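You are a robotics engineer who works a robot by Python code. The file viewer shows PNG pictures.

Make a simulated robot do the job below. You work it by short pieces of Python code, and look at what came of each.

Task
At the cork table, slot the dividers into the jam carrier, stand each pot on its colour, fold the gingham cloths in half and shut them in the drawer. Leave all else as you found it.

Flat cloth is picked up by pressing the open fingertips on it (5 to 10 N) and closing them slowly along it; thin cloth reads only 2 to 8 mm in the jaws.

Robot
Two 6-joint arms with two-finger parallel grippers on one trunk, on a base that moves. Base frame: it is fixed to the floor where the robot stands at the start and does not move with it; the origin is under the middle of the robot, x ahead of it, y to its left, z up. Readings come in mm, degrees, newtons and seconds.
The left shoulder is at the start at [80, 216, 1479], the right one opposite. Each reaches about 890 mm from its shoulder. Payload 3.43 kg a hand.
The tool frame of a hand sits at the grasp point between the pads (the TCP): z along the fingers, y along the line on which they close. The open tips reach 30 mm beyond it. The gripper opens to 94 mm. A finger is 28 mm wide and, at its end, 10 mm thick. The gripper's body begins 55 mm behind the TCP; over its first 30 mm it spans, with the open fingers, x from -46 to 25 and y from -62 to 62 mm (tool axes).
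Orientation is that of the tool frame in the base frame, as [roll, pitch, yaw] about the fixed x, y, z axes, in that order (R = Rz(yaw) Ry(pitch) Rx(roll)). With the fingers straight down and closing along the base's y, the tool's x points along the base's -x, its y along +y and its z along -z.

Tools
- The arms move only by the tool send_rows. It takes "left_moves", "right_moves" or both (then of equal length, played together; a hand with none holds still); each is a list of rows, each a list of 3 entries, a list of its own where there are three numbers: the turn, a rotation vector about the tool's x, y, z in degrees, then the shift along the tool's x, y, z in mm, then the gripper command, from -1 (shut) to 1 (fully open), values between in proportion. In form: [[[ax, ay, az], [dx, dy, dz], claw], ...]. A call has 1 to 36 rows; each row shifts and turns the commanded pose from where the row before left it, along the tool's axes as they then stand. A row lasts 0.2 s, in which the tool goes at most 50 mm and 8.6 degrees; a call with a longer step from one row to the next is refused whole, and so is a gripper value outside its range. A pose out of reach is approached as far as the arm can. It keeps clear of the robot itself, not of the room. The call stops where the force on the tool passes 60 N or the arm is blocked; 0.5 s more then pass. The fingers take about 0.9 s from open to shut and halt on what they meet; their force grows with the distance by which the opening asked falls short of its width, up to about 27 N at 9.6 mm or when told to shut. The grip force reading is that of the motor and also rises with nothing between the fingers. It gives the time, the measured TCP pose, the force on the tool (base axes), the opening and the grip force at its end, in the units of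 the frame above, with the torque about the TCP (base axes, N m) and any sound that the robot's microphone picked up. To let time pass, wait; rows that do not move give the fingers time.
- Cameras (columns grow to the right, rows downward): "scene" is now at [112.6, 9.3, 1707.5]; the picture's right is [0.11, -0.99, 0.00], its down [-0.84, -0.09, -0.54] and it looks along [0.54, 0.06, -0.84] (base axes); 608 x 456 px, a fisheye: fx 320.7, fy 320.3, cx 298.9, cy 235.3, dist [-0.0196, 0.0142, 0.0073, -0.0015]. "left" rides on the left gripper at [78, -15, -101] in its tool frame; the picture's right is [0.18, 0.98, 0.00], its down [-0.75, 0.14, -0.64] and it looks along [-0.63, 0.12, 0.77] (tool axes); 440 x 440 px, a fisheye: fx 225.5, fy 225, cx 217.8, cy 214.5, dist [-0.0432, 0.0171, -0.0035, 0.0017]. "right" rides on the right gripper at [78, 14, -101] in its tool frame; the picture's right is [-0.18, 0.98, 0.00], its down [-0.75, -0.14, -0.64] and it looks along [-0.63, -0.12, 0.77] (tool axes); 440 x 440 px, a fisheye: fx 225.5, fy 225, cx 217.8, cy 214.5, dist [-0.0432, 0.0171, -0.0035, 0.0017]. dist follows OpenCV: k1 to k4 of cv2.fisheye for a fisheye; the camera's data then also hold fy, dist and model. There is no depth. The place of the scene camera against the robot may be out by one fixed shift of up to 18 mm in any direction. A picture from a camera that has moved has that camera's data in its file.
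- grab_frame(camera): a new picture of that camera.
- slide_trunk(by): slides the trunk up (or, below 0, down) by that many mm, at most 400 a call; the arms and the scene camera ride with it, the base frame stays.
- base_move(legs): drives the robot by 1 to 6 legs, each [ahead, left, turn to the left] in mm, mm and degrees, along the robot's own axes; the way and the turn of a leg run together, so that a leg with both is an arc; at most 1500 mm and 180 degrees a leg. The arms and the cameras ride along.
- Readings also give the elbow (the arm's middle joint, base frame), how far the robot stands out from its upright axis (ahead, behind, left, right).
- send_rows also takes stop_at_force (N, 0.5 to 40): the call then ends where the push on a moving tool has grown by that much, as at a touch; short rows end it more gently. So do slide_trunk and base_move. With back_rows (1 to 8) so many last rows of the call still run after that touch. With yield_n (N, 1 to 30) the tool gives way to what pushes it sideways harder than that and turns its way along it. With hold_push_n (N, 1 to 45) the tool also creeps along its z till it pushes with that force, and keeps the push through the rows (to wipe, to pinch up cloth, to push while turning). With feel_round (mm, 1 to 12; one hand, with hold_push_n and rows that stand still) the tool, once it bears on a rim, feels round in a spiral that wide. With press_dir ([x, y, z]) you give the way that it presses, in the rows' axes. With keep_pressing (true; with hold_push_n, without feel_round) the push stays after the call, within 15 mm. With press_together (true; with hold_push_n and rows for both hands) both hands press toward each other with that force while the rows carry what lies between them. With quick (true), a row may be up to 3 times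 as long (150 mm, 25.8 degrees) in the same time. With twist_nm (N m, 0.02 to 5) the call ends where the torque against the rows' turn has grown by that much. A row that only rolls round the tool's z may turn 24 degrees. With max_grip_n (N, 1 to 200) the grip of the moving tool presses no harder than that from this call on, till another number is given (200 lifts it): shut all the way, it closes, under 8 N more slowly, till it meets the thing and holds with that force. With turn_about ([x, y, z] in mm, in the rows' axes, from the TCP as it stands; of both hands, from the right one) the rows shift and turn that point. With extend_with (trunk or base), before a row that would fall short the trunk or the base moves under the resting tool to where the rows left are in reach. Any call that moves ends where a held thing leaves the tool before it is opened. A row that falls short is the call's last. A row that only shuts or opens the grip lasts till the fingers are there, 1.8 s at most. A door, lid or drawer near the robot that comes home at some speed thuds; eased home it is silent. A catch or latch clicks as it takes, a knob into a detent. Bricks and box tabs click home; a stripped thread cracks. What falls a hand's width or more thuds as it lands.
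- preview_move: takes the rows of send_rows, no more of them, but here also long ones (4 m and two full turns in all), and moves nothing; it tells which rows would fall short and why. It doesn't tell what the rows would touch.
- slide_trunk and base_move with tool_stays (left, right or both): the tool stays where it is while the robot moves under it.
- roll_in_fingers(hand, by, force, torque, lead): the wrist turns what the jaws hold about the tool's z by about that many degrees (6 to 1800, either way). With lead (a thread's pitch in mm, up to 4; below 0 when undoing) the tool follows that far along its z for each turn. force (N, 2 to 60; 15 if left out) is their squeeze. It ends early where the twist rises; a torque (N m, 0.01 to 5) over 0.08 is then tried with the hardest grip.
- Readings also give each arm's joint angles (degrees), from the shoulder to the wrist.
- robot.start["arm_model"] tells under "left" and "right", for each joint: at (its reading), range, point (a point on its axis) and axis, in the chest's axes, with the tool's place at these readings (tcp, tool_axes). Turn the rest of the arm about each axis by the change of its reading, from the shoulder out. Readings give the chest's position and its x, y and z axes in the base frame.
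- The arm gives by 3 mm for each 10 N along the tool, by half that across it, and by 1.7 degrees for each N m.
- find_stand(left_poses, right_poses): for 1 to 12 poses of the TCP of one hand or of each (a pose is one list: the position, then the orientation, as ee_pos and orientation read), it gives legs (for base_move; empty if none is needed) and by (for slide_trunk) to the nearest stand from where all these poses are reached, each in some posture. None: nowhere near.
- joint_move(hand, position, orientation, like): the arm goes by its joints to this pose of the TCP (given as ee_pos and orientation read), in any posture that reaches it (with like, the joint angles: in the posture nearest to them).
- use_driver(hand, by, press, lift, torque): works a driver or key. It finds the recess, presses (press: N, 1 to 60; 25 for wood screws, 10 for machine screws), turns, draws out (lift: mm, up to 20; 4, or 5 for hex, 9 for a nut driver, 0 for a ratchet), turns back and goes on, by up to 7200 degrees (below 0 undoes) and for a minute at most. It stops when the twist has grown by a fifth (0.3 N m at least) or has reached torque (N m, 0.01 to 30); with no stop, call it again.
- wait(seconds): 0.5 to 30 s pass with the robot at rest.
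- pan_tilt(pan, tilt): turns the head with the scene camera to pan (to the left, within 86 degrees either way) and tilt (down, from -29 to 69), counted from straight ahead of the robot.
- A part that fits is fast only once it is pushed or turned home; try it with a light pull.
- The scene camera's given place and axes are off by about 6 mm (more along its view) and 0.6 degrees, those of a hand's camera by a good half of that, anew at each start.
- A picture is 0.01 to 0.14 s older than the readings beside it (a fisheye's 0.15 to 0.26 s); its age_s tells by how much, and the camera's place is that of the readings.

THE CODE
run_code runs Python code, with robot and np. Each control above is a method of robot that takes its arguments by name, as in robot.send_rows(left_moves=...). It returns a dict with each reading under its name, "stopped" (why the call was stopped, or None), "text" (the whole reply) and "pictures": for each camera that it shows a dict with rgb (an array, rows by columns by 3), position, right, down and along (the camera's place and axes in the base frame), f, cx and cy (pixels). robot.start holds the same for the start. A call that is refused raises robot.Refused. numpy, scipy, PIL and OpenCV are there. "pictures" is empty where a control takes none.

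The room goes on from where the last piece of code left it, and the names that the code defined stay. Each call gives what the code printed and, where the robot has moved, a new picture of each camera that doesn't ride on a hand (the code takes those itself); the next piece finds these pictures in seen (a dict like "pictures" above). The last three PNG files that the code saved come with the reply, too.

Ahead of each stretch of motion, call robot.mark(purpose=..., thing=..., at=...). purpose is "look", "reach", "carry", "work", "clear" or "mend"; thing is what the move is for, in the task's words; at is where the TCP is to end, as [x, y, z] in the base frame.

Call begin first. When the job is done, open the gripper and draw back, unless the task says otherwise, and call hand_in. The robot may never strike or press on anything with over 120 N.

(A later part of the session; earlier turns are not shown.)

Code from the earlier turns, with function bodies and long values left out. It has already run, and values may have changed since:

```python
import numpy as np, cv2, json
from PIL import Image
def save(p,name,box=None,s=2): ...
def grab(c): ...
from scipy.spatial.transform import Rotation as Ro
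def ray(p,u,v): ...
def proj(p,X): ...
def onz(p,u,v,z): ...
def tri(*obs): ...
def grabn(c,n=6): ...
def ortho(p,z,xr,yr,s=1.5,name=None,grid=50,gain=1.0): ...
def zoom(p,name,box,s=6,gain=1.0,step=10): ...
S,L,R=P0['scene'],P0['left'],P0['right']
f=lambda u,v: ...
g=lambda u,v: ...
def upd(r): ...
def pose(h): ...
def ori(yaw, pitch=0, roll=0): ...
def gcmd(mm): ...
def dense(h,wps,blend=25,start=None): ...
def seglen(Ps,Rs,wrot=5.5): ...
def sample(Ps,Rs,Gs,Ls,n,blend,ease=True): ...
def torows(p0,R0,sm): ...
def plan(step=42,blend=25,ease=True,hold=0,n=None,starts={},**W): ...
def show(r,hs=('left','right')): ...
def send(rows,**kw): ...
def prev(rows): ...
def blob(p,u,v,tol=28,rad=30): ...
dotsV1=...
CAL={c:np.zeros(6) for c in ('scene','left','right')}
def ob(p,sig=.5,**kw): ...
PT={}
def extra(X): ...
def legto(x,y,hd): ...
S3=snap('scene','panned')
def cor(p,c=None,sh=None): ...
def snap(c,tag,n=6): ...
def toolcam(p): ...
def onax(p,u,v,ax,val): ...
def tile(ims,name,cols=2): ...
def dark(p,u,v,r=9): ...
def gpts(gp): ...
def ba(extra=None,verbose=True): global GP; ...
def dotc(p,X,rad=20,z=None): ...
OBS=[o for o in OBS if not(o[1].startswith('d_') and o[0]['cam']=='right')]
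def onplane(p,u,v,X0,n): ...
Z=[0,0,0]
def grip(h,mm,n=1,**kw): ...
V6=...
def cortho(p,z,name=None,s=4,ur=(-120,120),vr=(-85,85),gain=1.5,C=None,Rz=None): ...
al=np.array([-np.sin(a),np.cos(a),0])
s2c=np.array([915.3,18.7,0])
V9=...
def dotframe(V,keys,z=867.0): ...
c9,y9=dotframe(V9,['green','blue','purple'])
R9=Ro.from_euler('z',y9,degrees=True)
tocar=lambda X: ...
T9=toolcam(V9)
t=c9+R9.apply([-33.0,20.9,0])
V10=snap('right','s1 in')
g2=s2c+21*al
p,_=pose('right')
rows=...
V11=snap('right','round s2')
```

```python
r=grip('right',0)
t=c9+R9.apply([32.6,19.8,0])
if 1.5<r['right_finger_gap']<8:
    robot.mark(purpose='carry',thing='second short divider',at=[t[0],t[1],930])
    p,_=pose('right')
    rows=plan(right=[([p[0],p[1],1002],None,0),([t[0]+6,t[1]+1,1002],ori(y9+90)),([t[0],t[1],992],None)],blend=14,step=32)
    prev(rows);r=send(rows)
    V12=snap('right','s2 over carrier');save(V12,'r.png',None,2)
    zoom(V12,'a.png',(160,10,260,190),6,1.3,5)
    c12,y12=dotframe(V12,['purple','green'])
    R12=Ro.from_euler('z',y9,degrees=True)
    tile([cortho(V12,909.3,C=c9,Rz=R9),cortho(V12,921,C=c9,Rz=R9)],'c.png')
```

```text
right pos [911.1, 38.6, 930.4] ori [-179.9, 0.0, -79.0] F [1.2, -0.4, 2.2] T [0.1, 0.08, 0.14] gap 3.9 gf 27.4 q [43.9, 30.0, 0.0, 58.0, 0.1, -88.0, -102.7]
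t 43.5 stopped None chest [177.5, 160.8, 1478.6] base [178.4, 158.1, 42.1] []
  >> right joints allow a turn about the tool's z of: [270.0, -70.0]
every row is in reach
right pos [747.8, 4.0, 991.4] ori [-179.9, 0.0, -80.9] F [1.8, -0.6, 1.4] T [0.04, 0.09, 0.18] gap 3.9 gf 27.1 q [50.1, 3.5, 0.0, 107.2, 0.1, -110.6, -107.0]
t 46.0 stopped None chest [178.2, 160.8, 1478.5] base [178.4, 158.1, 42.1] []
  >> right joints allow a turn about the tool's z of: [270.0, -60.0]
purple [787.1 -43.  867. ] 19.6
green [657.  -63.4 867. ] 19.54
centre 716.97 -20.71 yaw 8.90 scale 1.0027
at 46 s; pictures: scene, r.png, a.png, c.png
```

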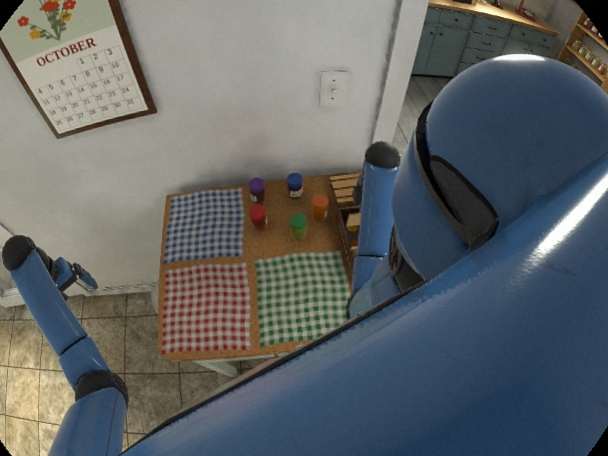

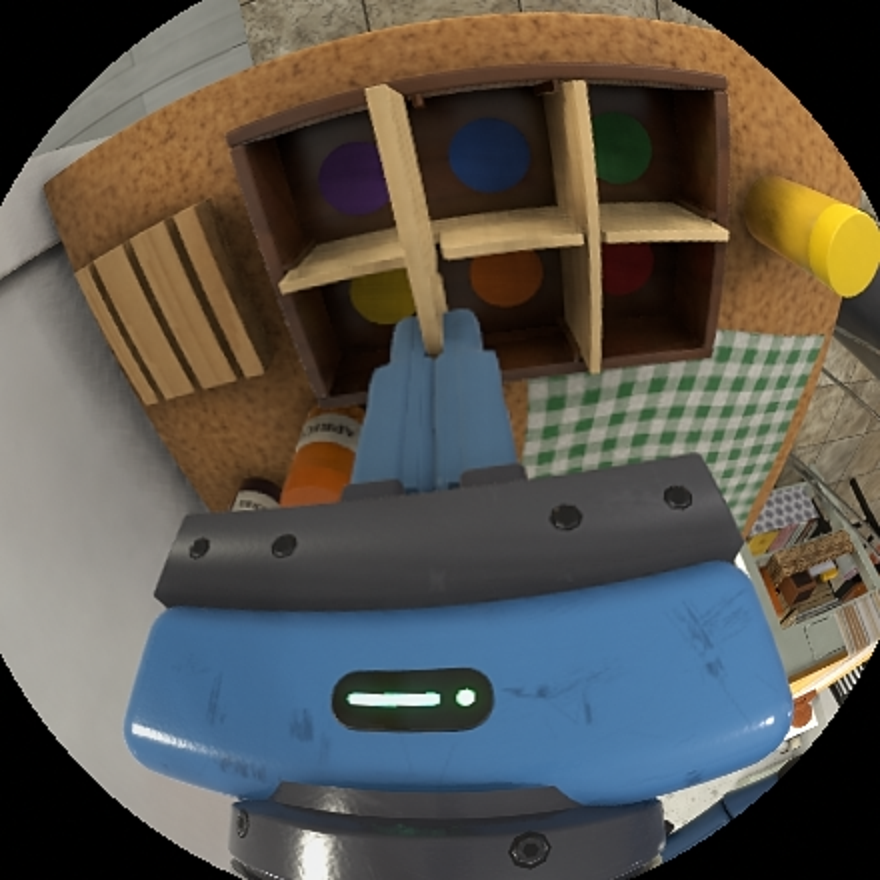

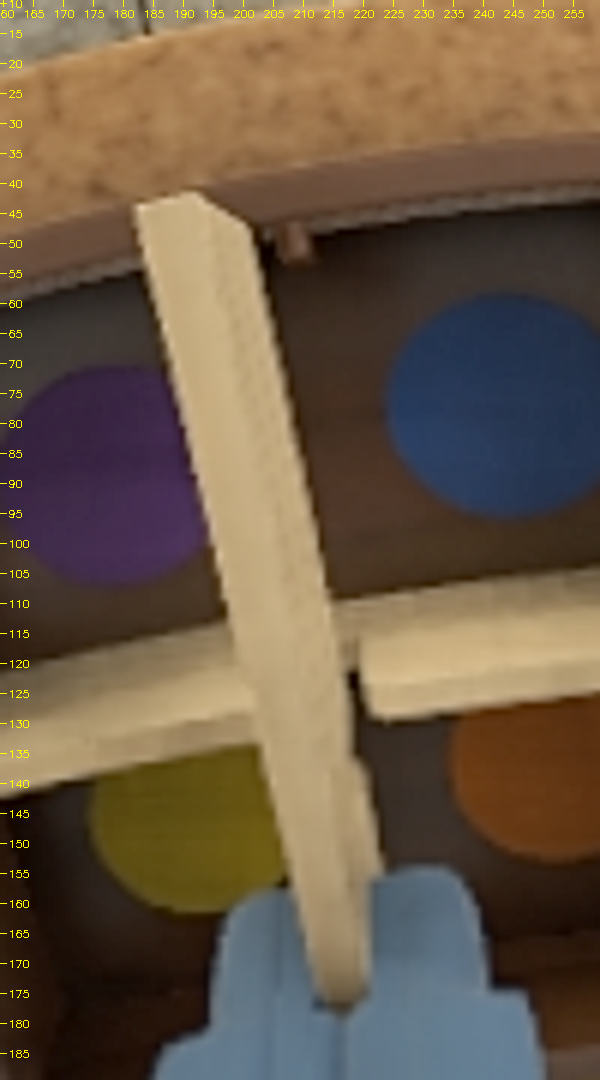

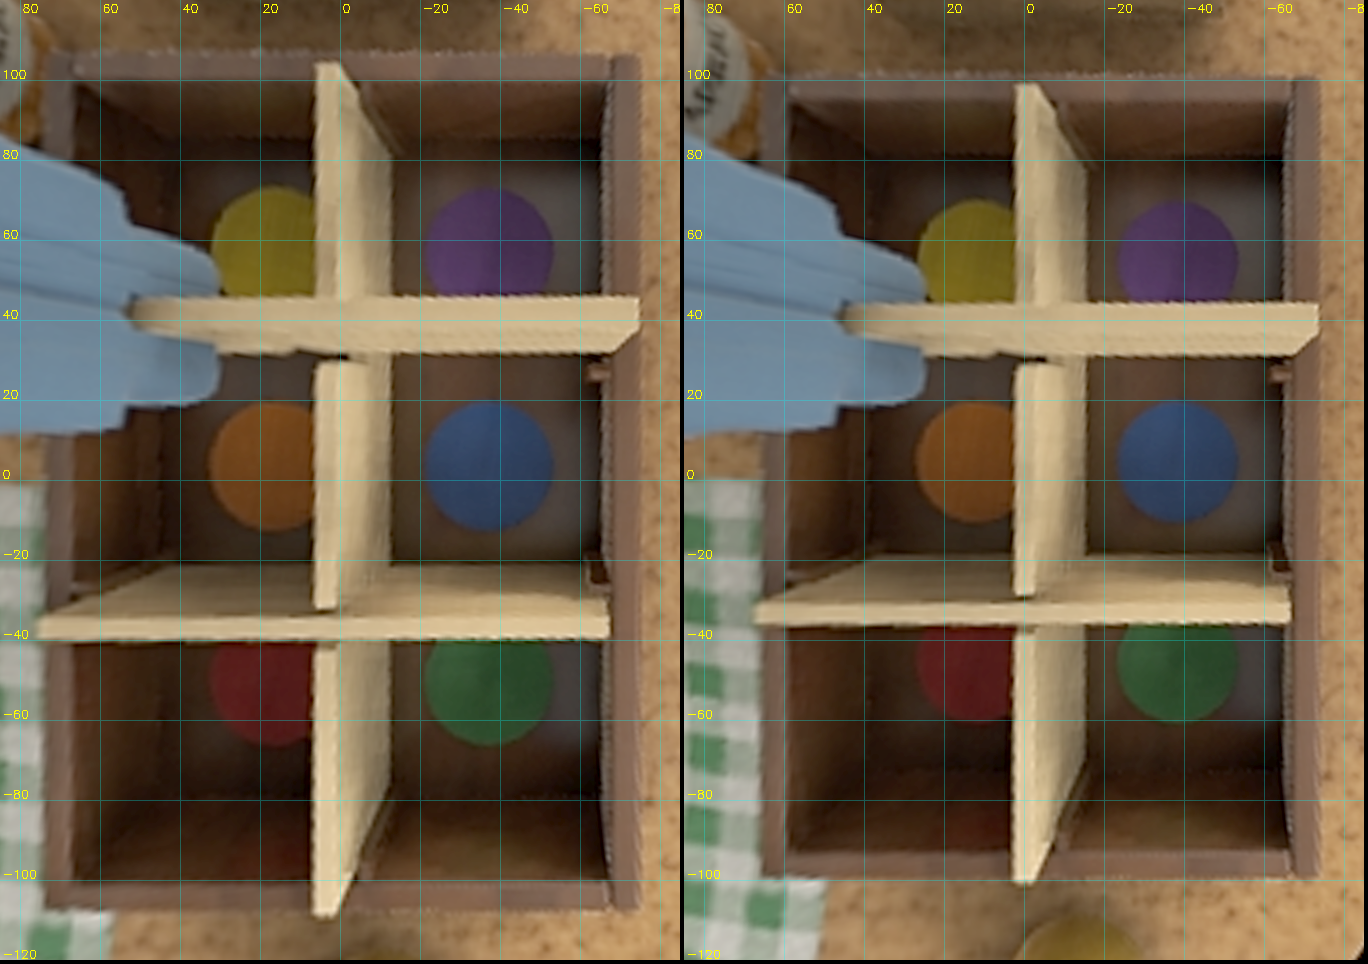

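```python
t=c9+R9.apply([32.3,20.6,0])
rows=plan(right=[([t[0],t[1],986],ori(y9+90)),([t[0],t[1],925.5],None)],blend=1,n=14,ease=False)
robot.mark(purpose='carry',thing='second short divider',at=[t[0],t[1],930])
r=send(rows,stop_at_force=10)
V13=snap('right','s2 in');save(V13,'r.png',None,2)
zoom(V9,'a.png',(310,70,420,160),9,1.2,5)
zoom(V6,'b.png',(300,145,440,285),7,1.2,5)
```

```text
right pos [745.8, 4.6, 930.4] ori [-179.9, 0.0, -81.3] F [-0.1, -1.5, 3.2] T [0.29, -0.13, 0.21] gap 3.9 gf 27.3 q [50.0, 1.8, 0.0, 98.1, 0.1, -99.8, -106.5]
t 49.8 stopped stopped in row 14 (right hand): the force on the tool changed by as much as was asked; the commanded pose now lies on the row's line, as far along as the tool got chest [177.4, 160.8, 1478.4] base [178.4, 158.1, 42.0] []
  >> right joints allow a turn about the tool's z of: [270.0, -60.0] | stopped in row 14 (right hand): the force on the tool changed by as much as was asked; the commanded pose now lies on the row's line, as far along as the tool got
at 50 s; pictures: scene, r.png, a.png, b.png
```

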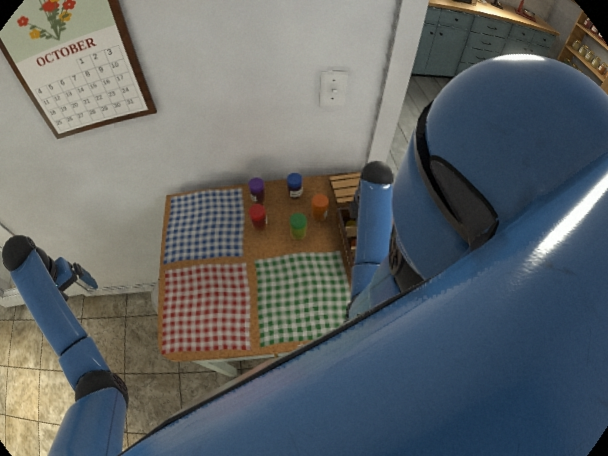

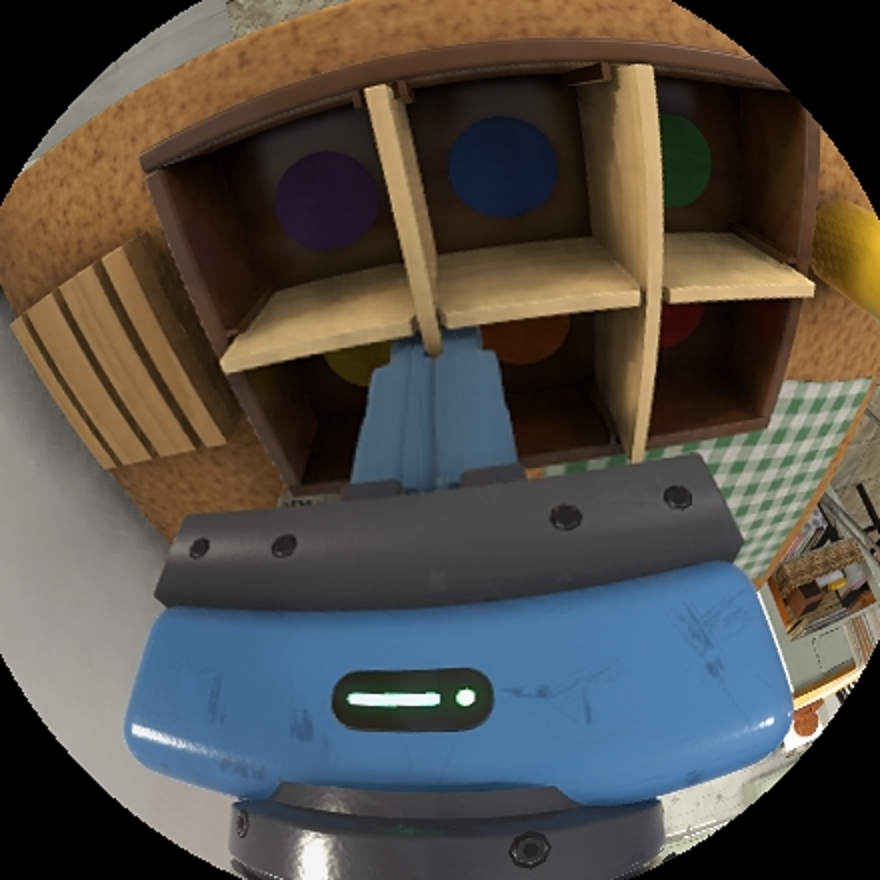

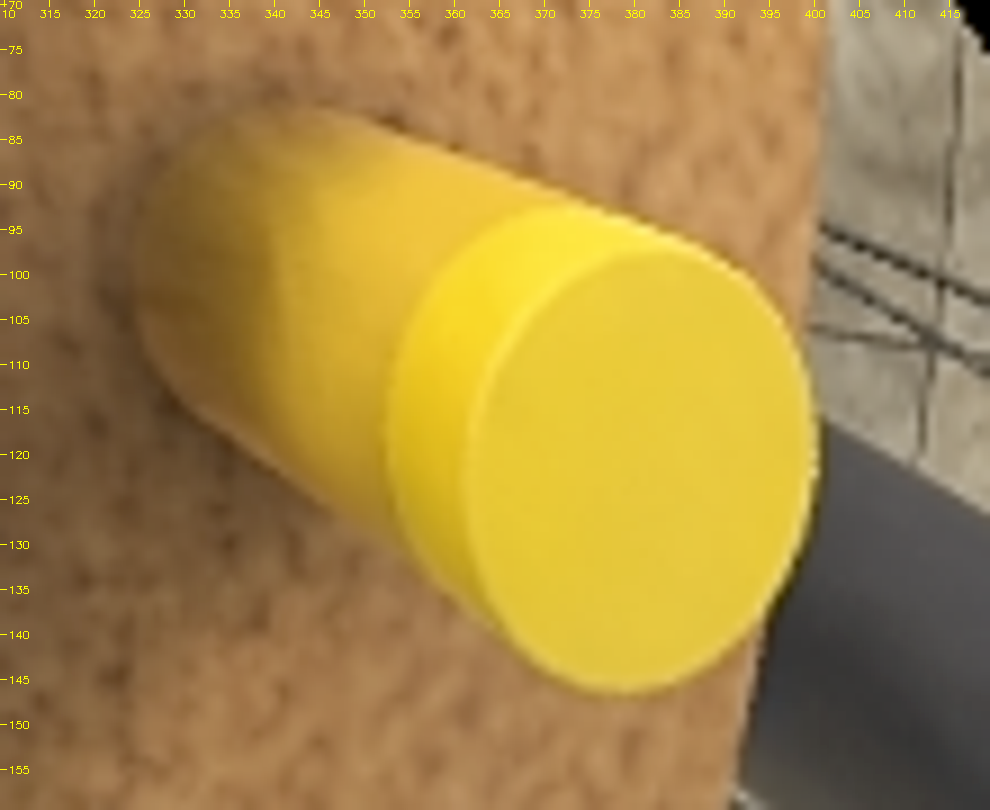

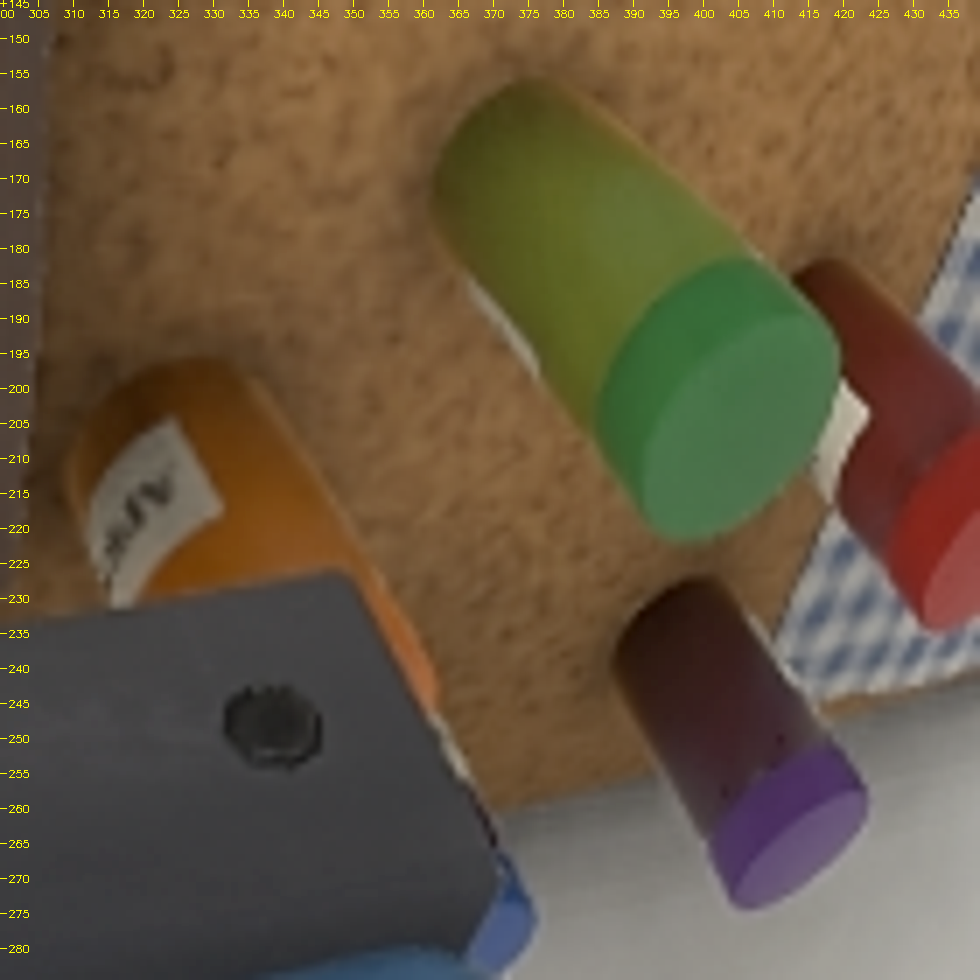

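```python
ob(V9,.5,lid_yellow=(381.3,122));ob(V6,.6,lid_green=(405.6,205.8),lid_purple=(414,265.3));ob(V12,.7,lid_yellow=(857/2,256/2))
for V,keys in((V9,['green','blue','purple']),(V12,['blue'])):
    for k in keys:
        uv,c,rad=dotc(V,PT['d_'+k],20);ob(V,.3,**{'d_'+k:uv})
OBS=[o for o in OBS if not(o[0] is L and o[1] in('lid_green','lid_red','lid_yellow'))]
def extra2(X):
    z=np.array([X[k][2] for k in X if k.startswith('lid_')]);return extra(X)+list((z-z.mean())/.7)
ba(extra2,False)
for k in PT:
    if k.startswith(('lid','d_','g')): print(k,PT[k])
print(CAL)
def overlay(p,curves,box,s=6,gain=1.2,name=None):
    im=zoom(p,None,box,s,gain);q=cor(p)
    for c in curves:
        uv=(proj(q,c)-box[:2]+.5)*s
        cv2.polylines(im,[np.round(uv*16).astype(np.int32)],False,(255,0,255),1,cv2.LINE_AA,4)
    if name: Image.fromarray(im).save(name)
    return im
def circ(c,r,z): 
    a=np.linspace(0,2*np.pi,50);return np.stack([c[0]+r*np.cos(a),c[1]+r*np.sin(a),0*a+z],1)
cs=[]
for k in dotsV1: c=PT['lid_'+k];cs+=[circ(c,20.5,c[2]),circ(c,20.5,862)]
tile([overlay(V9,cs,(310,70,420,160),5),overlay(V6,cs,(300,145,440,285),4),overlay(S3,cs,(240,165,340,245),5.5),overlay(L,cs,(130,180,270,280),4)],'a.png')
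```

```text
d_blue [721.9 -53.2 867.7]
d_green [657.1 -63.4 867.7]
d_orange [711.6  11.4 867.9]
d_purple [786.6 -43.  867.8]
d_yellow [776.4  21.7 867.9]
gFL [658.8 306.5 875.7]
gFR [692.6  66.2 870.5]
gNR [447.9  36.  861.7]
lid_green [753.5 184.  939.3]
lid_red [784.2 300.7 939.6]
lid_yellow [543.9 -47.5 939.3]
d_red [646.9   1.2 867.8]
lid_blue [900.5 196.  939.3]
lid_orange [820.2 120.9 939.4]
lid_purple [882.7 310.9 939.3]
gL1a [667.7  36.7 910. ]
gL1b [679.7  38.9 910. ]
gL2a [733.   46.9 909.5]
gL2b [744.5  49.1 910.1]
gR2a [752.9 -81.3 909.2]
gR2b [764.9 -79.4 909.5]
{'scene': array([-1. ,  3.2,  2.9, -0.1,  0. ,  0.1]), 'left': array([-4.4, -3.9, -0.7, -0. , -0. , -0.3]), 'right': array([-1.5,  2.7,  1.2, -0.5,  0.1, -0. ]), 'shift': array([ -1.4,   0.5, -16.3])}
at 50 s; pictures: a.png
```

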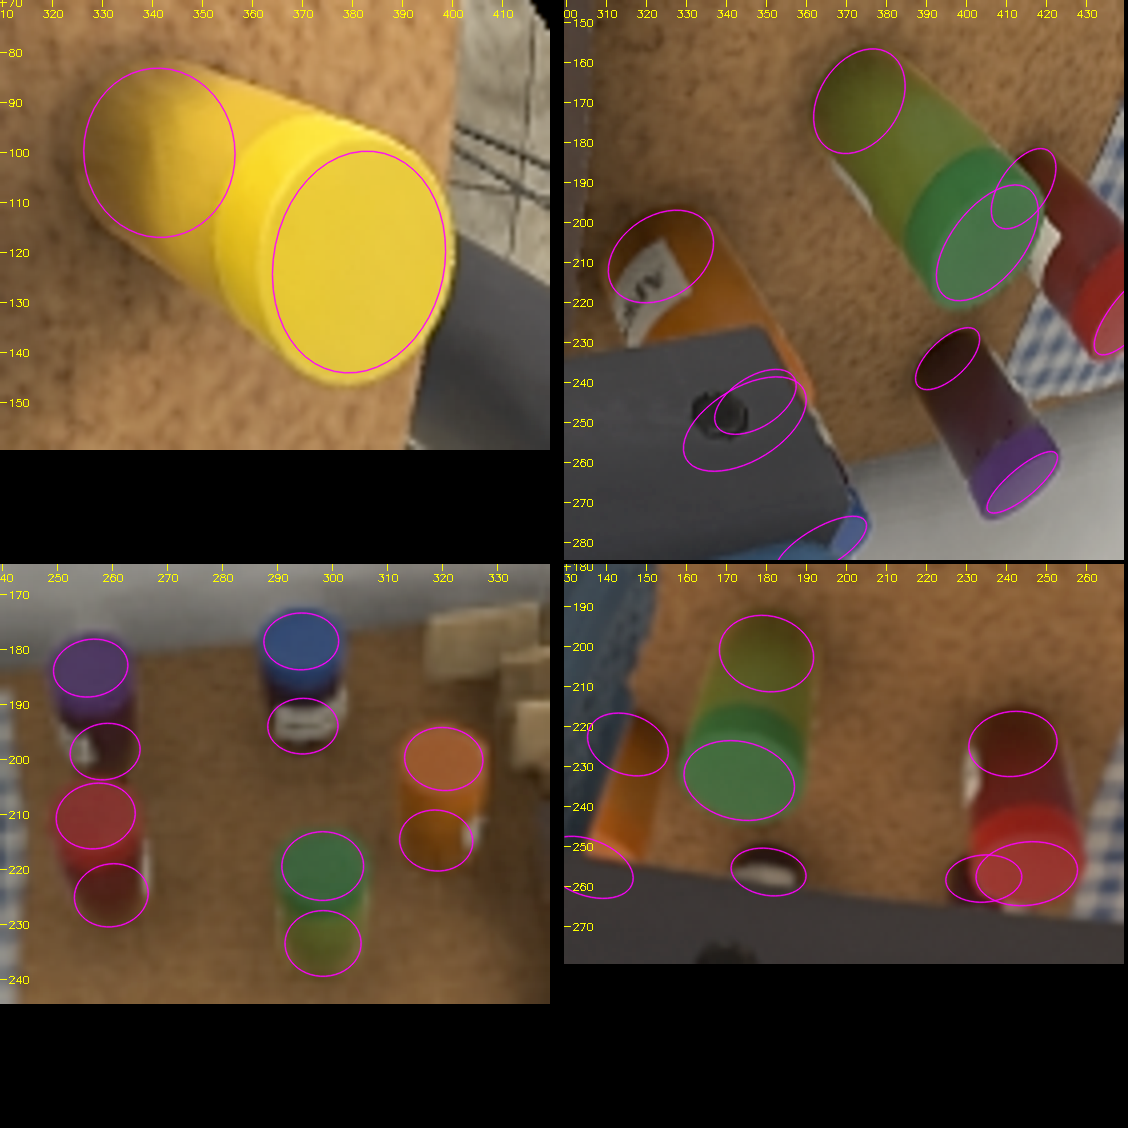

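```python
robot.mark(purpose='clear',thing='second short divider',at=[745.8,4.6,955])
r=grip('right',22)
r=upd(robot.slide_trunk(by=25));show(r,['right'])
POT={k:PT['lid_'+k][:2].copy() for k in dotsV1}
loc=dict(red=(-65.7,32.85),green=(-65.7,-32.85),orange=(0,32.85),blue=(0,-32.85),yellow=(65.7,32.85),purple=(65.7,-32.85))
CELL={k:(np.array([716.9,-20.9,0])+R9.apply([*v,0]))[:2] for k,v in loc.items()}
PY=54
p,_=pose('right');b=POT['blue']
rows=plan(right=[([p[0],p[1],992],None,22),([b[0]-8,b[1]-10,995],ori(PY),64),([b[0],b[1],983],None),([b[0],b[1],950],None)],blend=14,step=36)
prev(rows)
robot.mark(purpose='reach',thing='blue pot',at=[b[0],b[1],950])
r=send(rows)
V=snap('right','round blue');save(V,'r.png',None,2)
overlay(V,[circ(b,22.5,939.3),circ(b,22.5,862)],(130,110,310,270),5,name='a.png');
```

```text
right pos [745.3, 4.3, 929.5] ori [-179.9, 0.0, -81.3] F [-0.3, -1.1, 1.9] T [0.25, -0.09, 0.17] gap 21.8 gf 0.1 q [50.0, 1.7, 0.0, 98.0, 0.1, -99.7, -106.6]
t 51.1 stopped None chest [177.4, 160.7, 1478.5] base [178.4, 158.1, 42.1] []
  >> right joints allow a turn about the tool's z of: [270.0, -60.0]
right pos [745.4, 4.0, 954.2] ori [-179.9, 0.0, -81.3] F [-0.6, 0.6, 0.5] T [0.12, -0.13, 0.24] gap 21.8 gf 0.1 q [50.1, 1.7, 0.0, 97.9, 0.1, -99.6, -106.6]
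t 52.1 stopped None chest [177.7, 160.9, 1503.8] base [178.3, 158.1, 42.1] []
every row is in reach
right pos [900.9, 196.8, 950.5] ori [179.7, -0.3, -125.9] F [1.8, 0.0, 0.5] T [0.01, -0.01, 0.13] gap 64.4 gf 0.1 q [26.9, 32.6, 0.0, 52.7, 0.1, -85.7, -38.8]
t 54.9 stopped None chest [177.5, 160.7, 1503.8] base [178.4, 158.1, 42.1] []
  >> right joints allow a turn about the tool's z of: [210.0, -130.0]
at 55 s; pictures: scene, r.png, a.png
```

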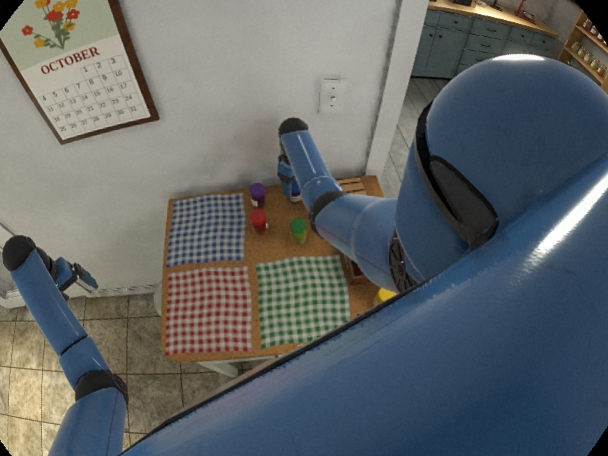

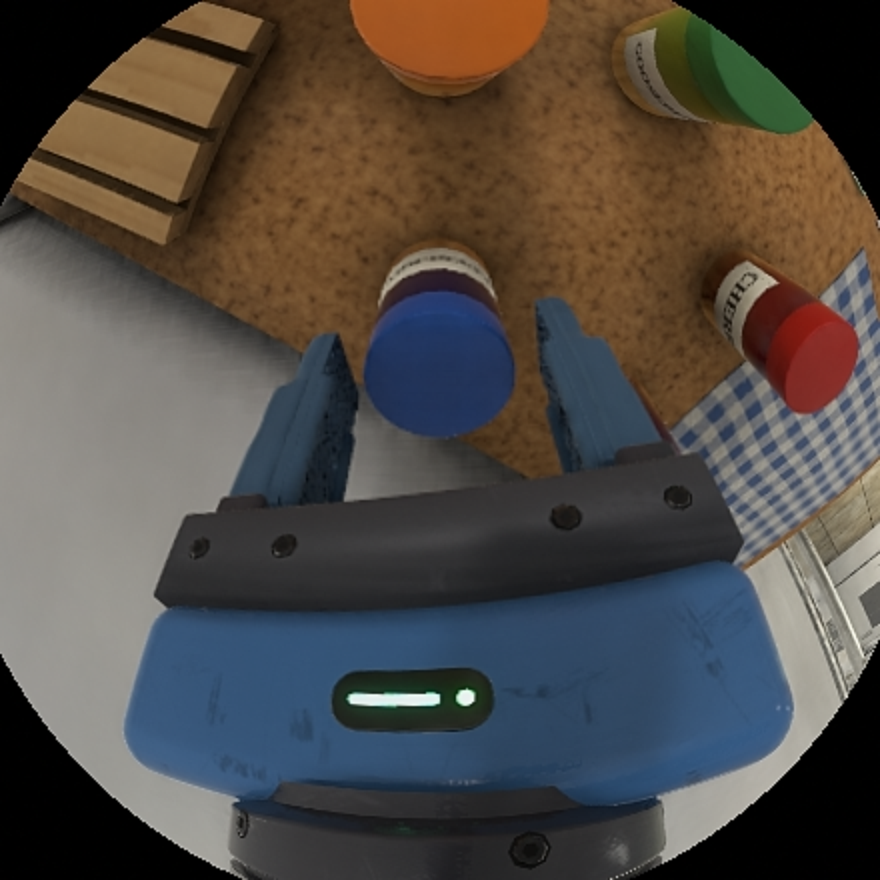

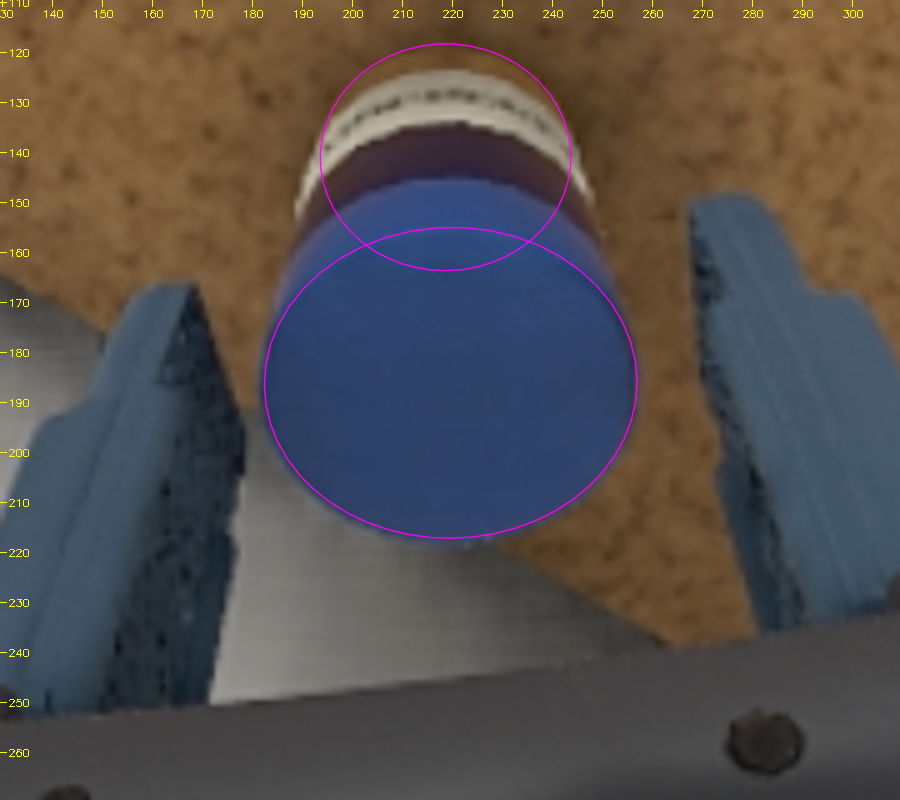

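```python
r=grip('right',30)
c=CELL['blue'];p,_=pose('right');zp=p[2]
if 40<r['right_finger_gap']<48:
    robot.mark(purpose='carry',thing='blue pot',at=[c[0],c[1],956])
    rows=plan(right=[([p[0],p[1],1043],None,30),([805,85,1043],None),([c[0],c[1],1028],None),([c[0],c[1],968],None)],blend=14,step=34)
    prev(rows);r=send(rows)
    V=snap('right','blue in cell');save(V,'r.png',None,2)
    r=send({'right_moves':[[Z,[0,0,4],gcmd(30)]]*4},stop_at_force=6)
    print('drop',r['right_ee_pos'][2]-zp)
```

```text
right pos [900.2, 195.9, 950.2] ori [179.7, -0.3, -125.9] F [2.6, 0.2, 0.9] T [0.02, 0.06, 0.2] gap 45.9 gf 27.3 q [26.9, 32.4, 0.0, 53.1, 0.1, -85.8, -38.9]
t 55.6 stopped None chest [177.7, 160.9, 1503.8] base [178.4, 158.1, 42.0] []
  >> right joints allow a turn about the tool's z of: [210.0, -130.0]
every row is in reach
right pos [722.1, -52.9, 966.6] ori [179.7, -0.3, -125.9] F [-0.5, -0.9, 0.1] T [0.15, -0.29, 0.16] gap 45.9 gf 27.1 q [59.5, 0.5, 0.0, 101.6, -0.2, -102.4, -71.5]
t 59.3 stopped None chest [177.6, 160.5, 1503.8] base [178.4, 158.2, 42.1] []
  >> right joints allow a turn about the tool's z of: [240.0, -100.0]
right pos [722.9, -52.8, 958.1] ori [179.7, -0.3, -125.9] F [0.4, -0.2, -0.5] T [0.01, -0.12, 0.34] gap 45.9 gf 27.0 q [59.5, 0.4, 0.0, 100.2, -0.2, -100.9, -71.5]
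t 60.7 stopped stopped in row 4 (right hand): the force on the tool changed by as much as was asked; the commanded pose now lies on the row's line, as far along as the tool got chest [178.4, 160.5, 1503.7] base [178.4, 158.1, 42.0] []
  >> right joints allow a turn about the tool's z of: [240.0, -100.0] | stopped in row 4 (right hand): the force on the tool changed by as much as was asked; the commanded pose now lies on the row's line, as far along as the tool got
drop 7.899999999999977
at 61 s; pictures: scene, r.png
```

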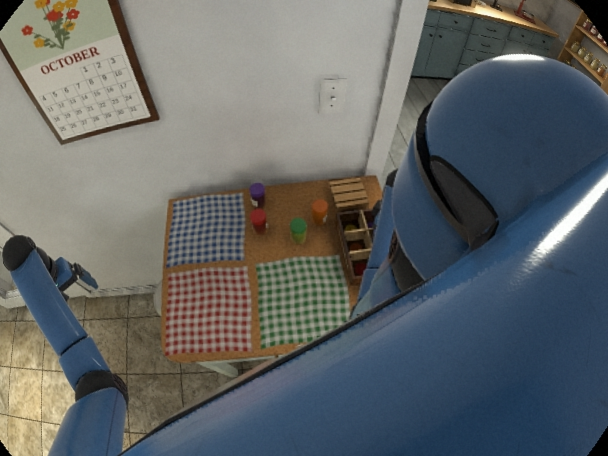

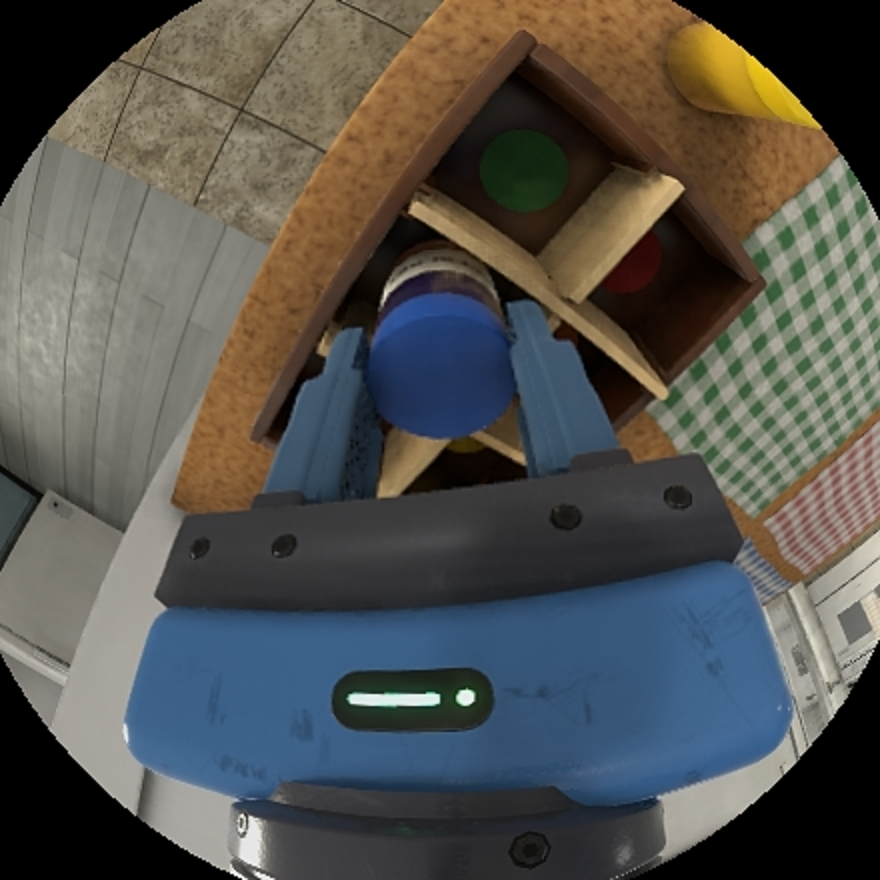

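```python
def topot(prevname,k,zc=998,check=True):
    p,_=pose('right');b=POT[k];d=np.r_[b-p[:2],0];d/=np.linalg.norm(d)
    robot.mark(purpose='clear',thing=prevname+' pot',at=[p[0],p[1],zc])
    r=grip('right',56)
    rows=plan(right=[([p[0],p[1],zc],None,56),([b[0]-10*d[0],b[1]-10*d[1],zc],ori(PY),64),([b[0],b[1],984],None),([b[0],b[1],950],None)],blend=14,step=38)
    tx=robot.preview_move(**rows)['text']
    if 'every row' not in tx: print(tx);return None
    robot.mark(purpose='reach',thing=k+' pot',at=[b[0],b[1],950])
    r=send(rows)
    V=snap('right','round '+k,3)
    tile([zoom(V,None,(0,0,440,440),1.8,step=1000),overlay(V,[circ(b,23,939.3),circ(b,22.5,862)],(150,110,290,240),3.5)],'r.png')
    return V
V=topot('blue','purple')
```

```text
right pos [722.1, -52.7, 957.8] ori [179.7, -0.3, -125.9] F [0.6, 0.1, 1.9] T [-0.04, -0.09, 0.35] gap 55.9 gf 0.0 q [59.5, 0.4, 0.0, 100.1, -0.2, -100.8, -71.5]
t 61.2 stopped None chest [177.7, 160.8, 1503.8] base [178.4, 158.1, 42.1] []
  >> right joints allow a turn about the tool's z of: [240.0, -100.0]
right pos [883.0, 310.5, 951.8] ori [-179.8, 0.2, -125.9] F [0.7, -0.5, 2.6] T [0.2, -0.17, 0.08] gap 65.0 gf 0.0 q [15.1, 38.4, 0.0, 42.7, -0.1, -80.8, -27.0]
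t 64.7 stopped None chest [177.5, 160.7, 1503.8] base [178.4, 158.1, 42.0] []
  >> right joints allow a turn about the tool's z of: [200.0, -140.0]
at 65 s; pictures: scene, r.png
```

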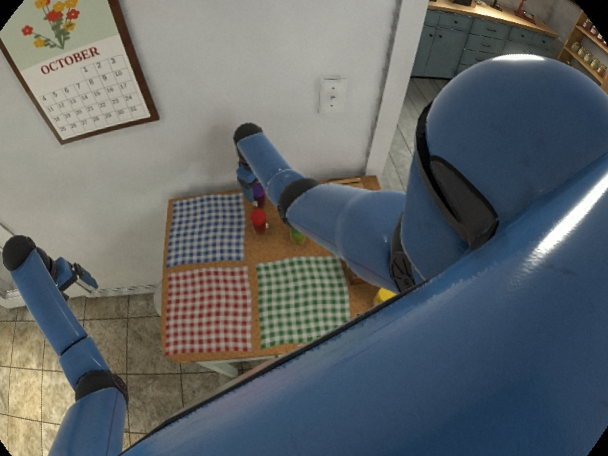

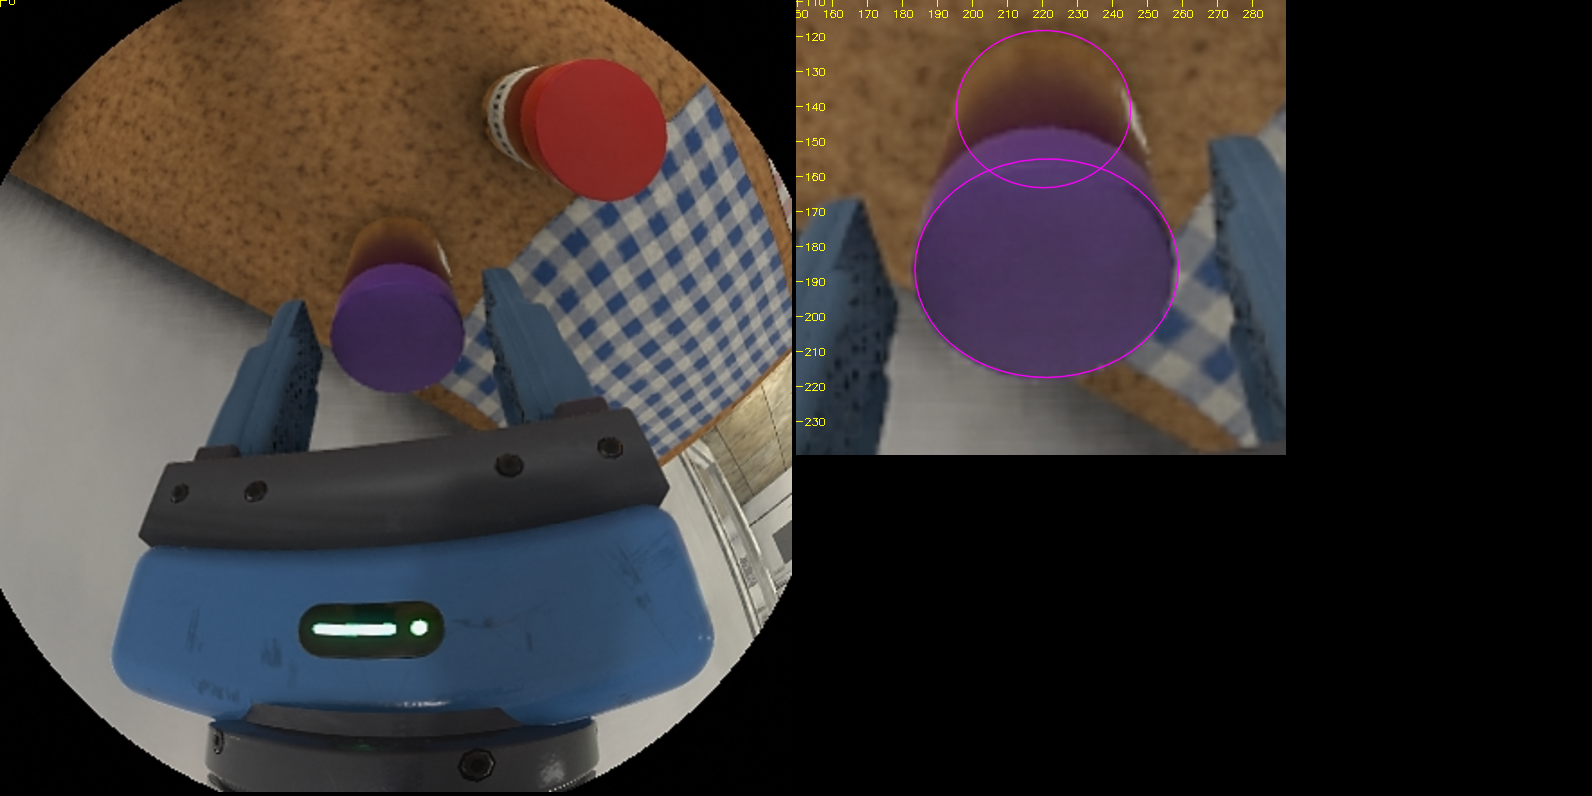

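```python
def place(k,vias,zl=1043,zc=1030):
    r=grip('right',30);c=CELL[k];p,_=pose('right');zp=p[2]
    if not 42<r['right_finger_gap']<49: print('bad grip');return False
    rows=plan(right=[([p[0],p[1],zl],None,30)]+[(v,None) for v in vias]+[([c[0],c[1],zc],None),([c[0],c[1],zp+7+8],None)],blend=14,step=36)
    rows['right_moves']+=[[Z,[0,0,5],gcmd(30)],[Z,[0,0,3],gcmd(30)]]
    tx=robot.preview_move(**rows)['text']
    if 'every row' not in tx: print(tx);return False
    robot.mark(purpose='carry',thing=k+' pot',at=[c[0],c[1],zp+7])
    r=send(rows);print('dz',r['right_ee_pos'][2]-zp)
    V=snap('right',k+' placed',3);save(V,'p.png',None,1.6)
    return r['stopped'] is None and r['right_ee_pos'][2]-zp<9 and r['right_wrist_force'][2]<12
if place('purple',[[825,110,1043]]): V=topot('purple','green')
```

```text
right pos [883.1, 310.8, 951.1] ori [-179.8, 0.2, -125.9] F [0.3, -0.2, 2.8] T [0.13, -0.22, 0.09] gap 46.3 gf 27.3 q [15.1, 38.5, 0.0, 42.5, -0.1, -80.6, -27.0]
t 65.4 stopped None chest [177.7, 161.0, 1503.8] base [178.4, 158.1, 42.1] []
  >> right joints allow a turn about the tool's z of: [200.0, -140.0]
right pos [785.8, -43.2, 959.1] ori [-179.7, 0.1, -125.9] F [-0.4, 0.0, 2.6] T [-0.02, -0.04, 0.14] gap 46.3 gf 26.5 q [55.8, 9.4, 0.0, 89.4, 0.0, -98.5, -67.7]
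t 69.5 stopped None chest [177.4, 160.8, 1503.9] base [178.4, 158.1, 42.0] []
  >> right joints allow a turn about the tool's z of: [240.0, -100.0]
dz 8.0
right pos [786.1, -43.0, 958.7] ori [-179.7, 0.1, -125.9] F [0.0, 0.2, 3.1] T [0.01, -0.03, 0.15] gap 56.3 gf 0.1 q [55.7, 9.4, 0.0, 89.4, 0.0, -98.4, -67.7]
t 70.2 stopped None chest [177.7, 160.8, 1503.8] base [178.4, 158.1, 42.1] []
  >> right joints allow a turn about the tool's z of: [240.0, -100.0]
right pos [754.2, 184.7, 950.5] ori [179.9, 0.0, -126.0] F [0.1, 0.0, 1.8] T [0.1, -0.12, 0.15] gap 62.3 gf 0.1 q [22.9, 6.1, 0.0, 92.0, 0.1, -98.2, -34.8]
t 72.9 stopped None chest [177.5, 160.9, 1503.8] base [178.4, 158.1, 42.1] []
  >> right joints allow a turn about the tool's z of: [200.0, -130.0]
at 73 s; pictures: scene, p.png, r.png
```

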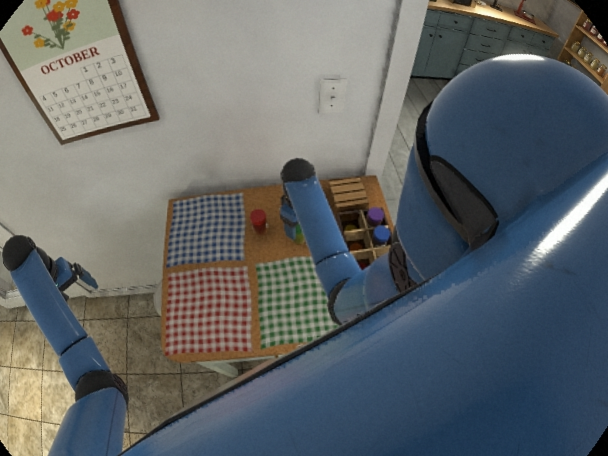

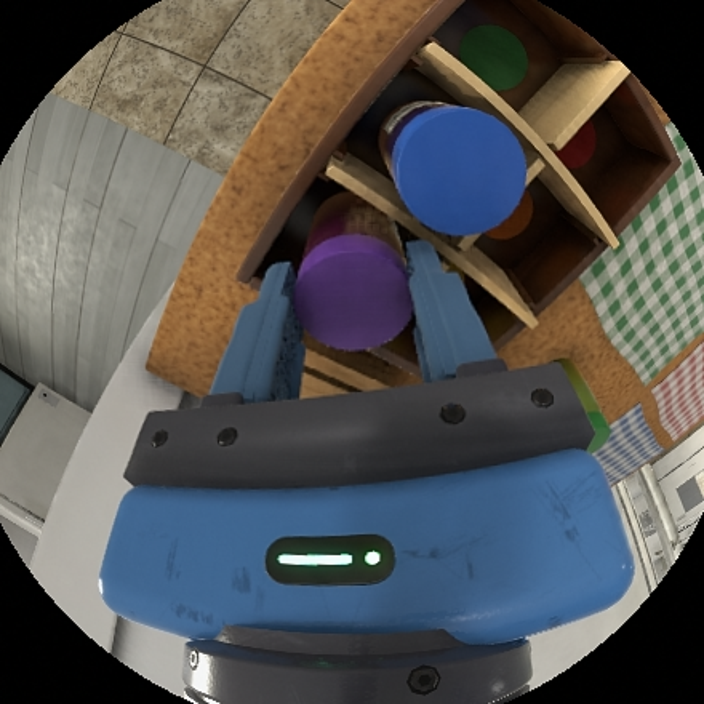

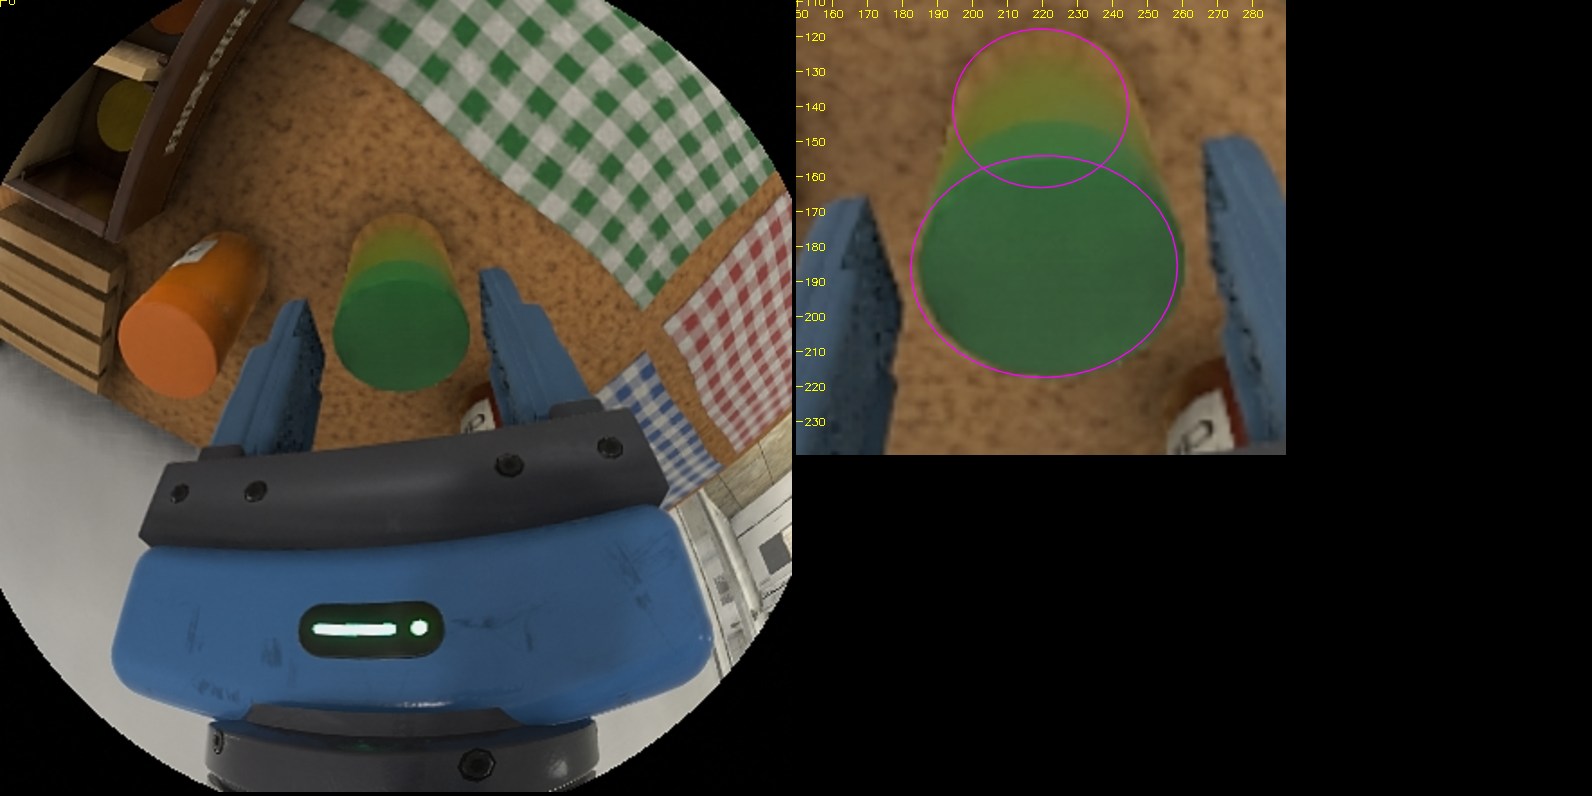

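```python
if place('green',[[672,5,1026]],zl=1020,zc=1024): V=topot('green','yellow')
```

```text
right pos [754.3, 183.8, 950.2] ori [180.0, -0.1, -126.0] F [0.2, 0.1, 2.1] T [0.01, -0.09, 0.16] gap 46.2 gf 27.2 q [23.0, 6.1, 0.0, 92.0, 0.0, -98.1, -34.9]
t 73.9 stopped None chest [177.5, 160.8, 1503.8] base [178.4, 158.1, 42.1] []
  >> right joints allow a turn about the tool's z of: [200.0, -130.0]
right pos [655.7, -62.9, 958.2] ori [179.9, 0.1, -126.0] F [0.3, -0.8, 7.1] T [0.24, 0.14, 0.14] gap 46.2 gf 26.8 q [65.4, -9.0, 0.0, 109.7, 0.2, -100.9, -77.2]
t 77.1 stopped None chest [177.2, 160.9, 1503.9] base [178.4, 158.1, 42.1] []
  >> right joints allow a turn about the tool's z of: [250.0, -90.0]
dz 8.0
right pos [656.3, -62.8, 957.9] ori [179.7, 0.1, -126.0] F [1.6, -1.3, 1.7] T [0.21, 0.24, 0.16] gap 56.1 gf 0.1 q [65.4, -8.9, 0.0, 109.7, 0.2, -101.0, -77.2]
t 78.5 stopped None chest [177.7, 160.7, 1503.8] base [178.4, 158.1, 42.1] []
  >> right joints allow a turn about the tool's z of: [250.0, -90.0]
right hand would fall short: row 4, 5, 6, 7, 8 (row 4: the arm would meet the robot's body; short by 28.0 mm and 0.0 degrees; no clear posture reaches the last pose from here; it does with the base 0.0 mm ahead and 100.0 to the left; with extend_with the robot looks for a place from which the rows are in reach)
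at 78 s; pictures: scene, p.png
```

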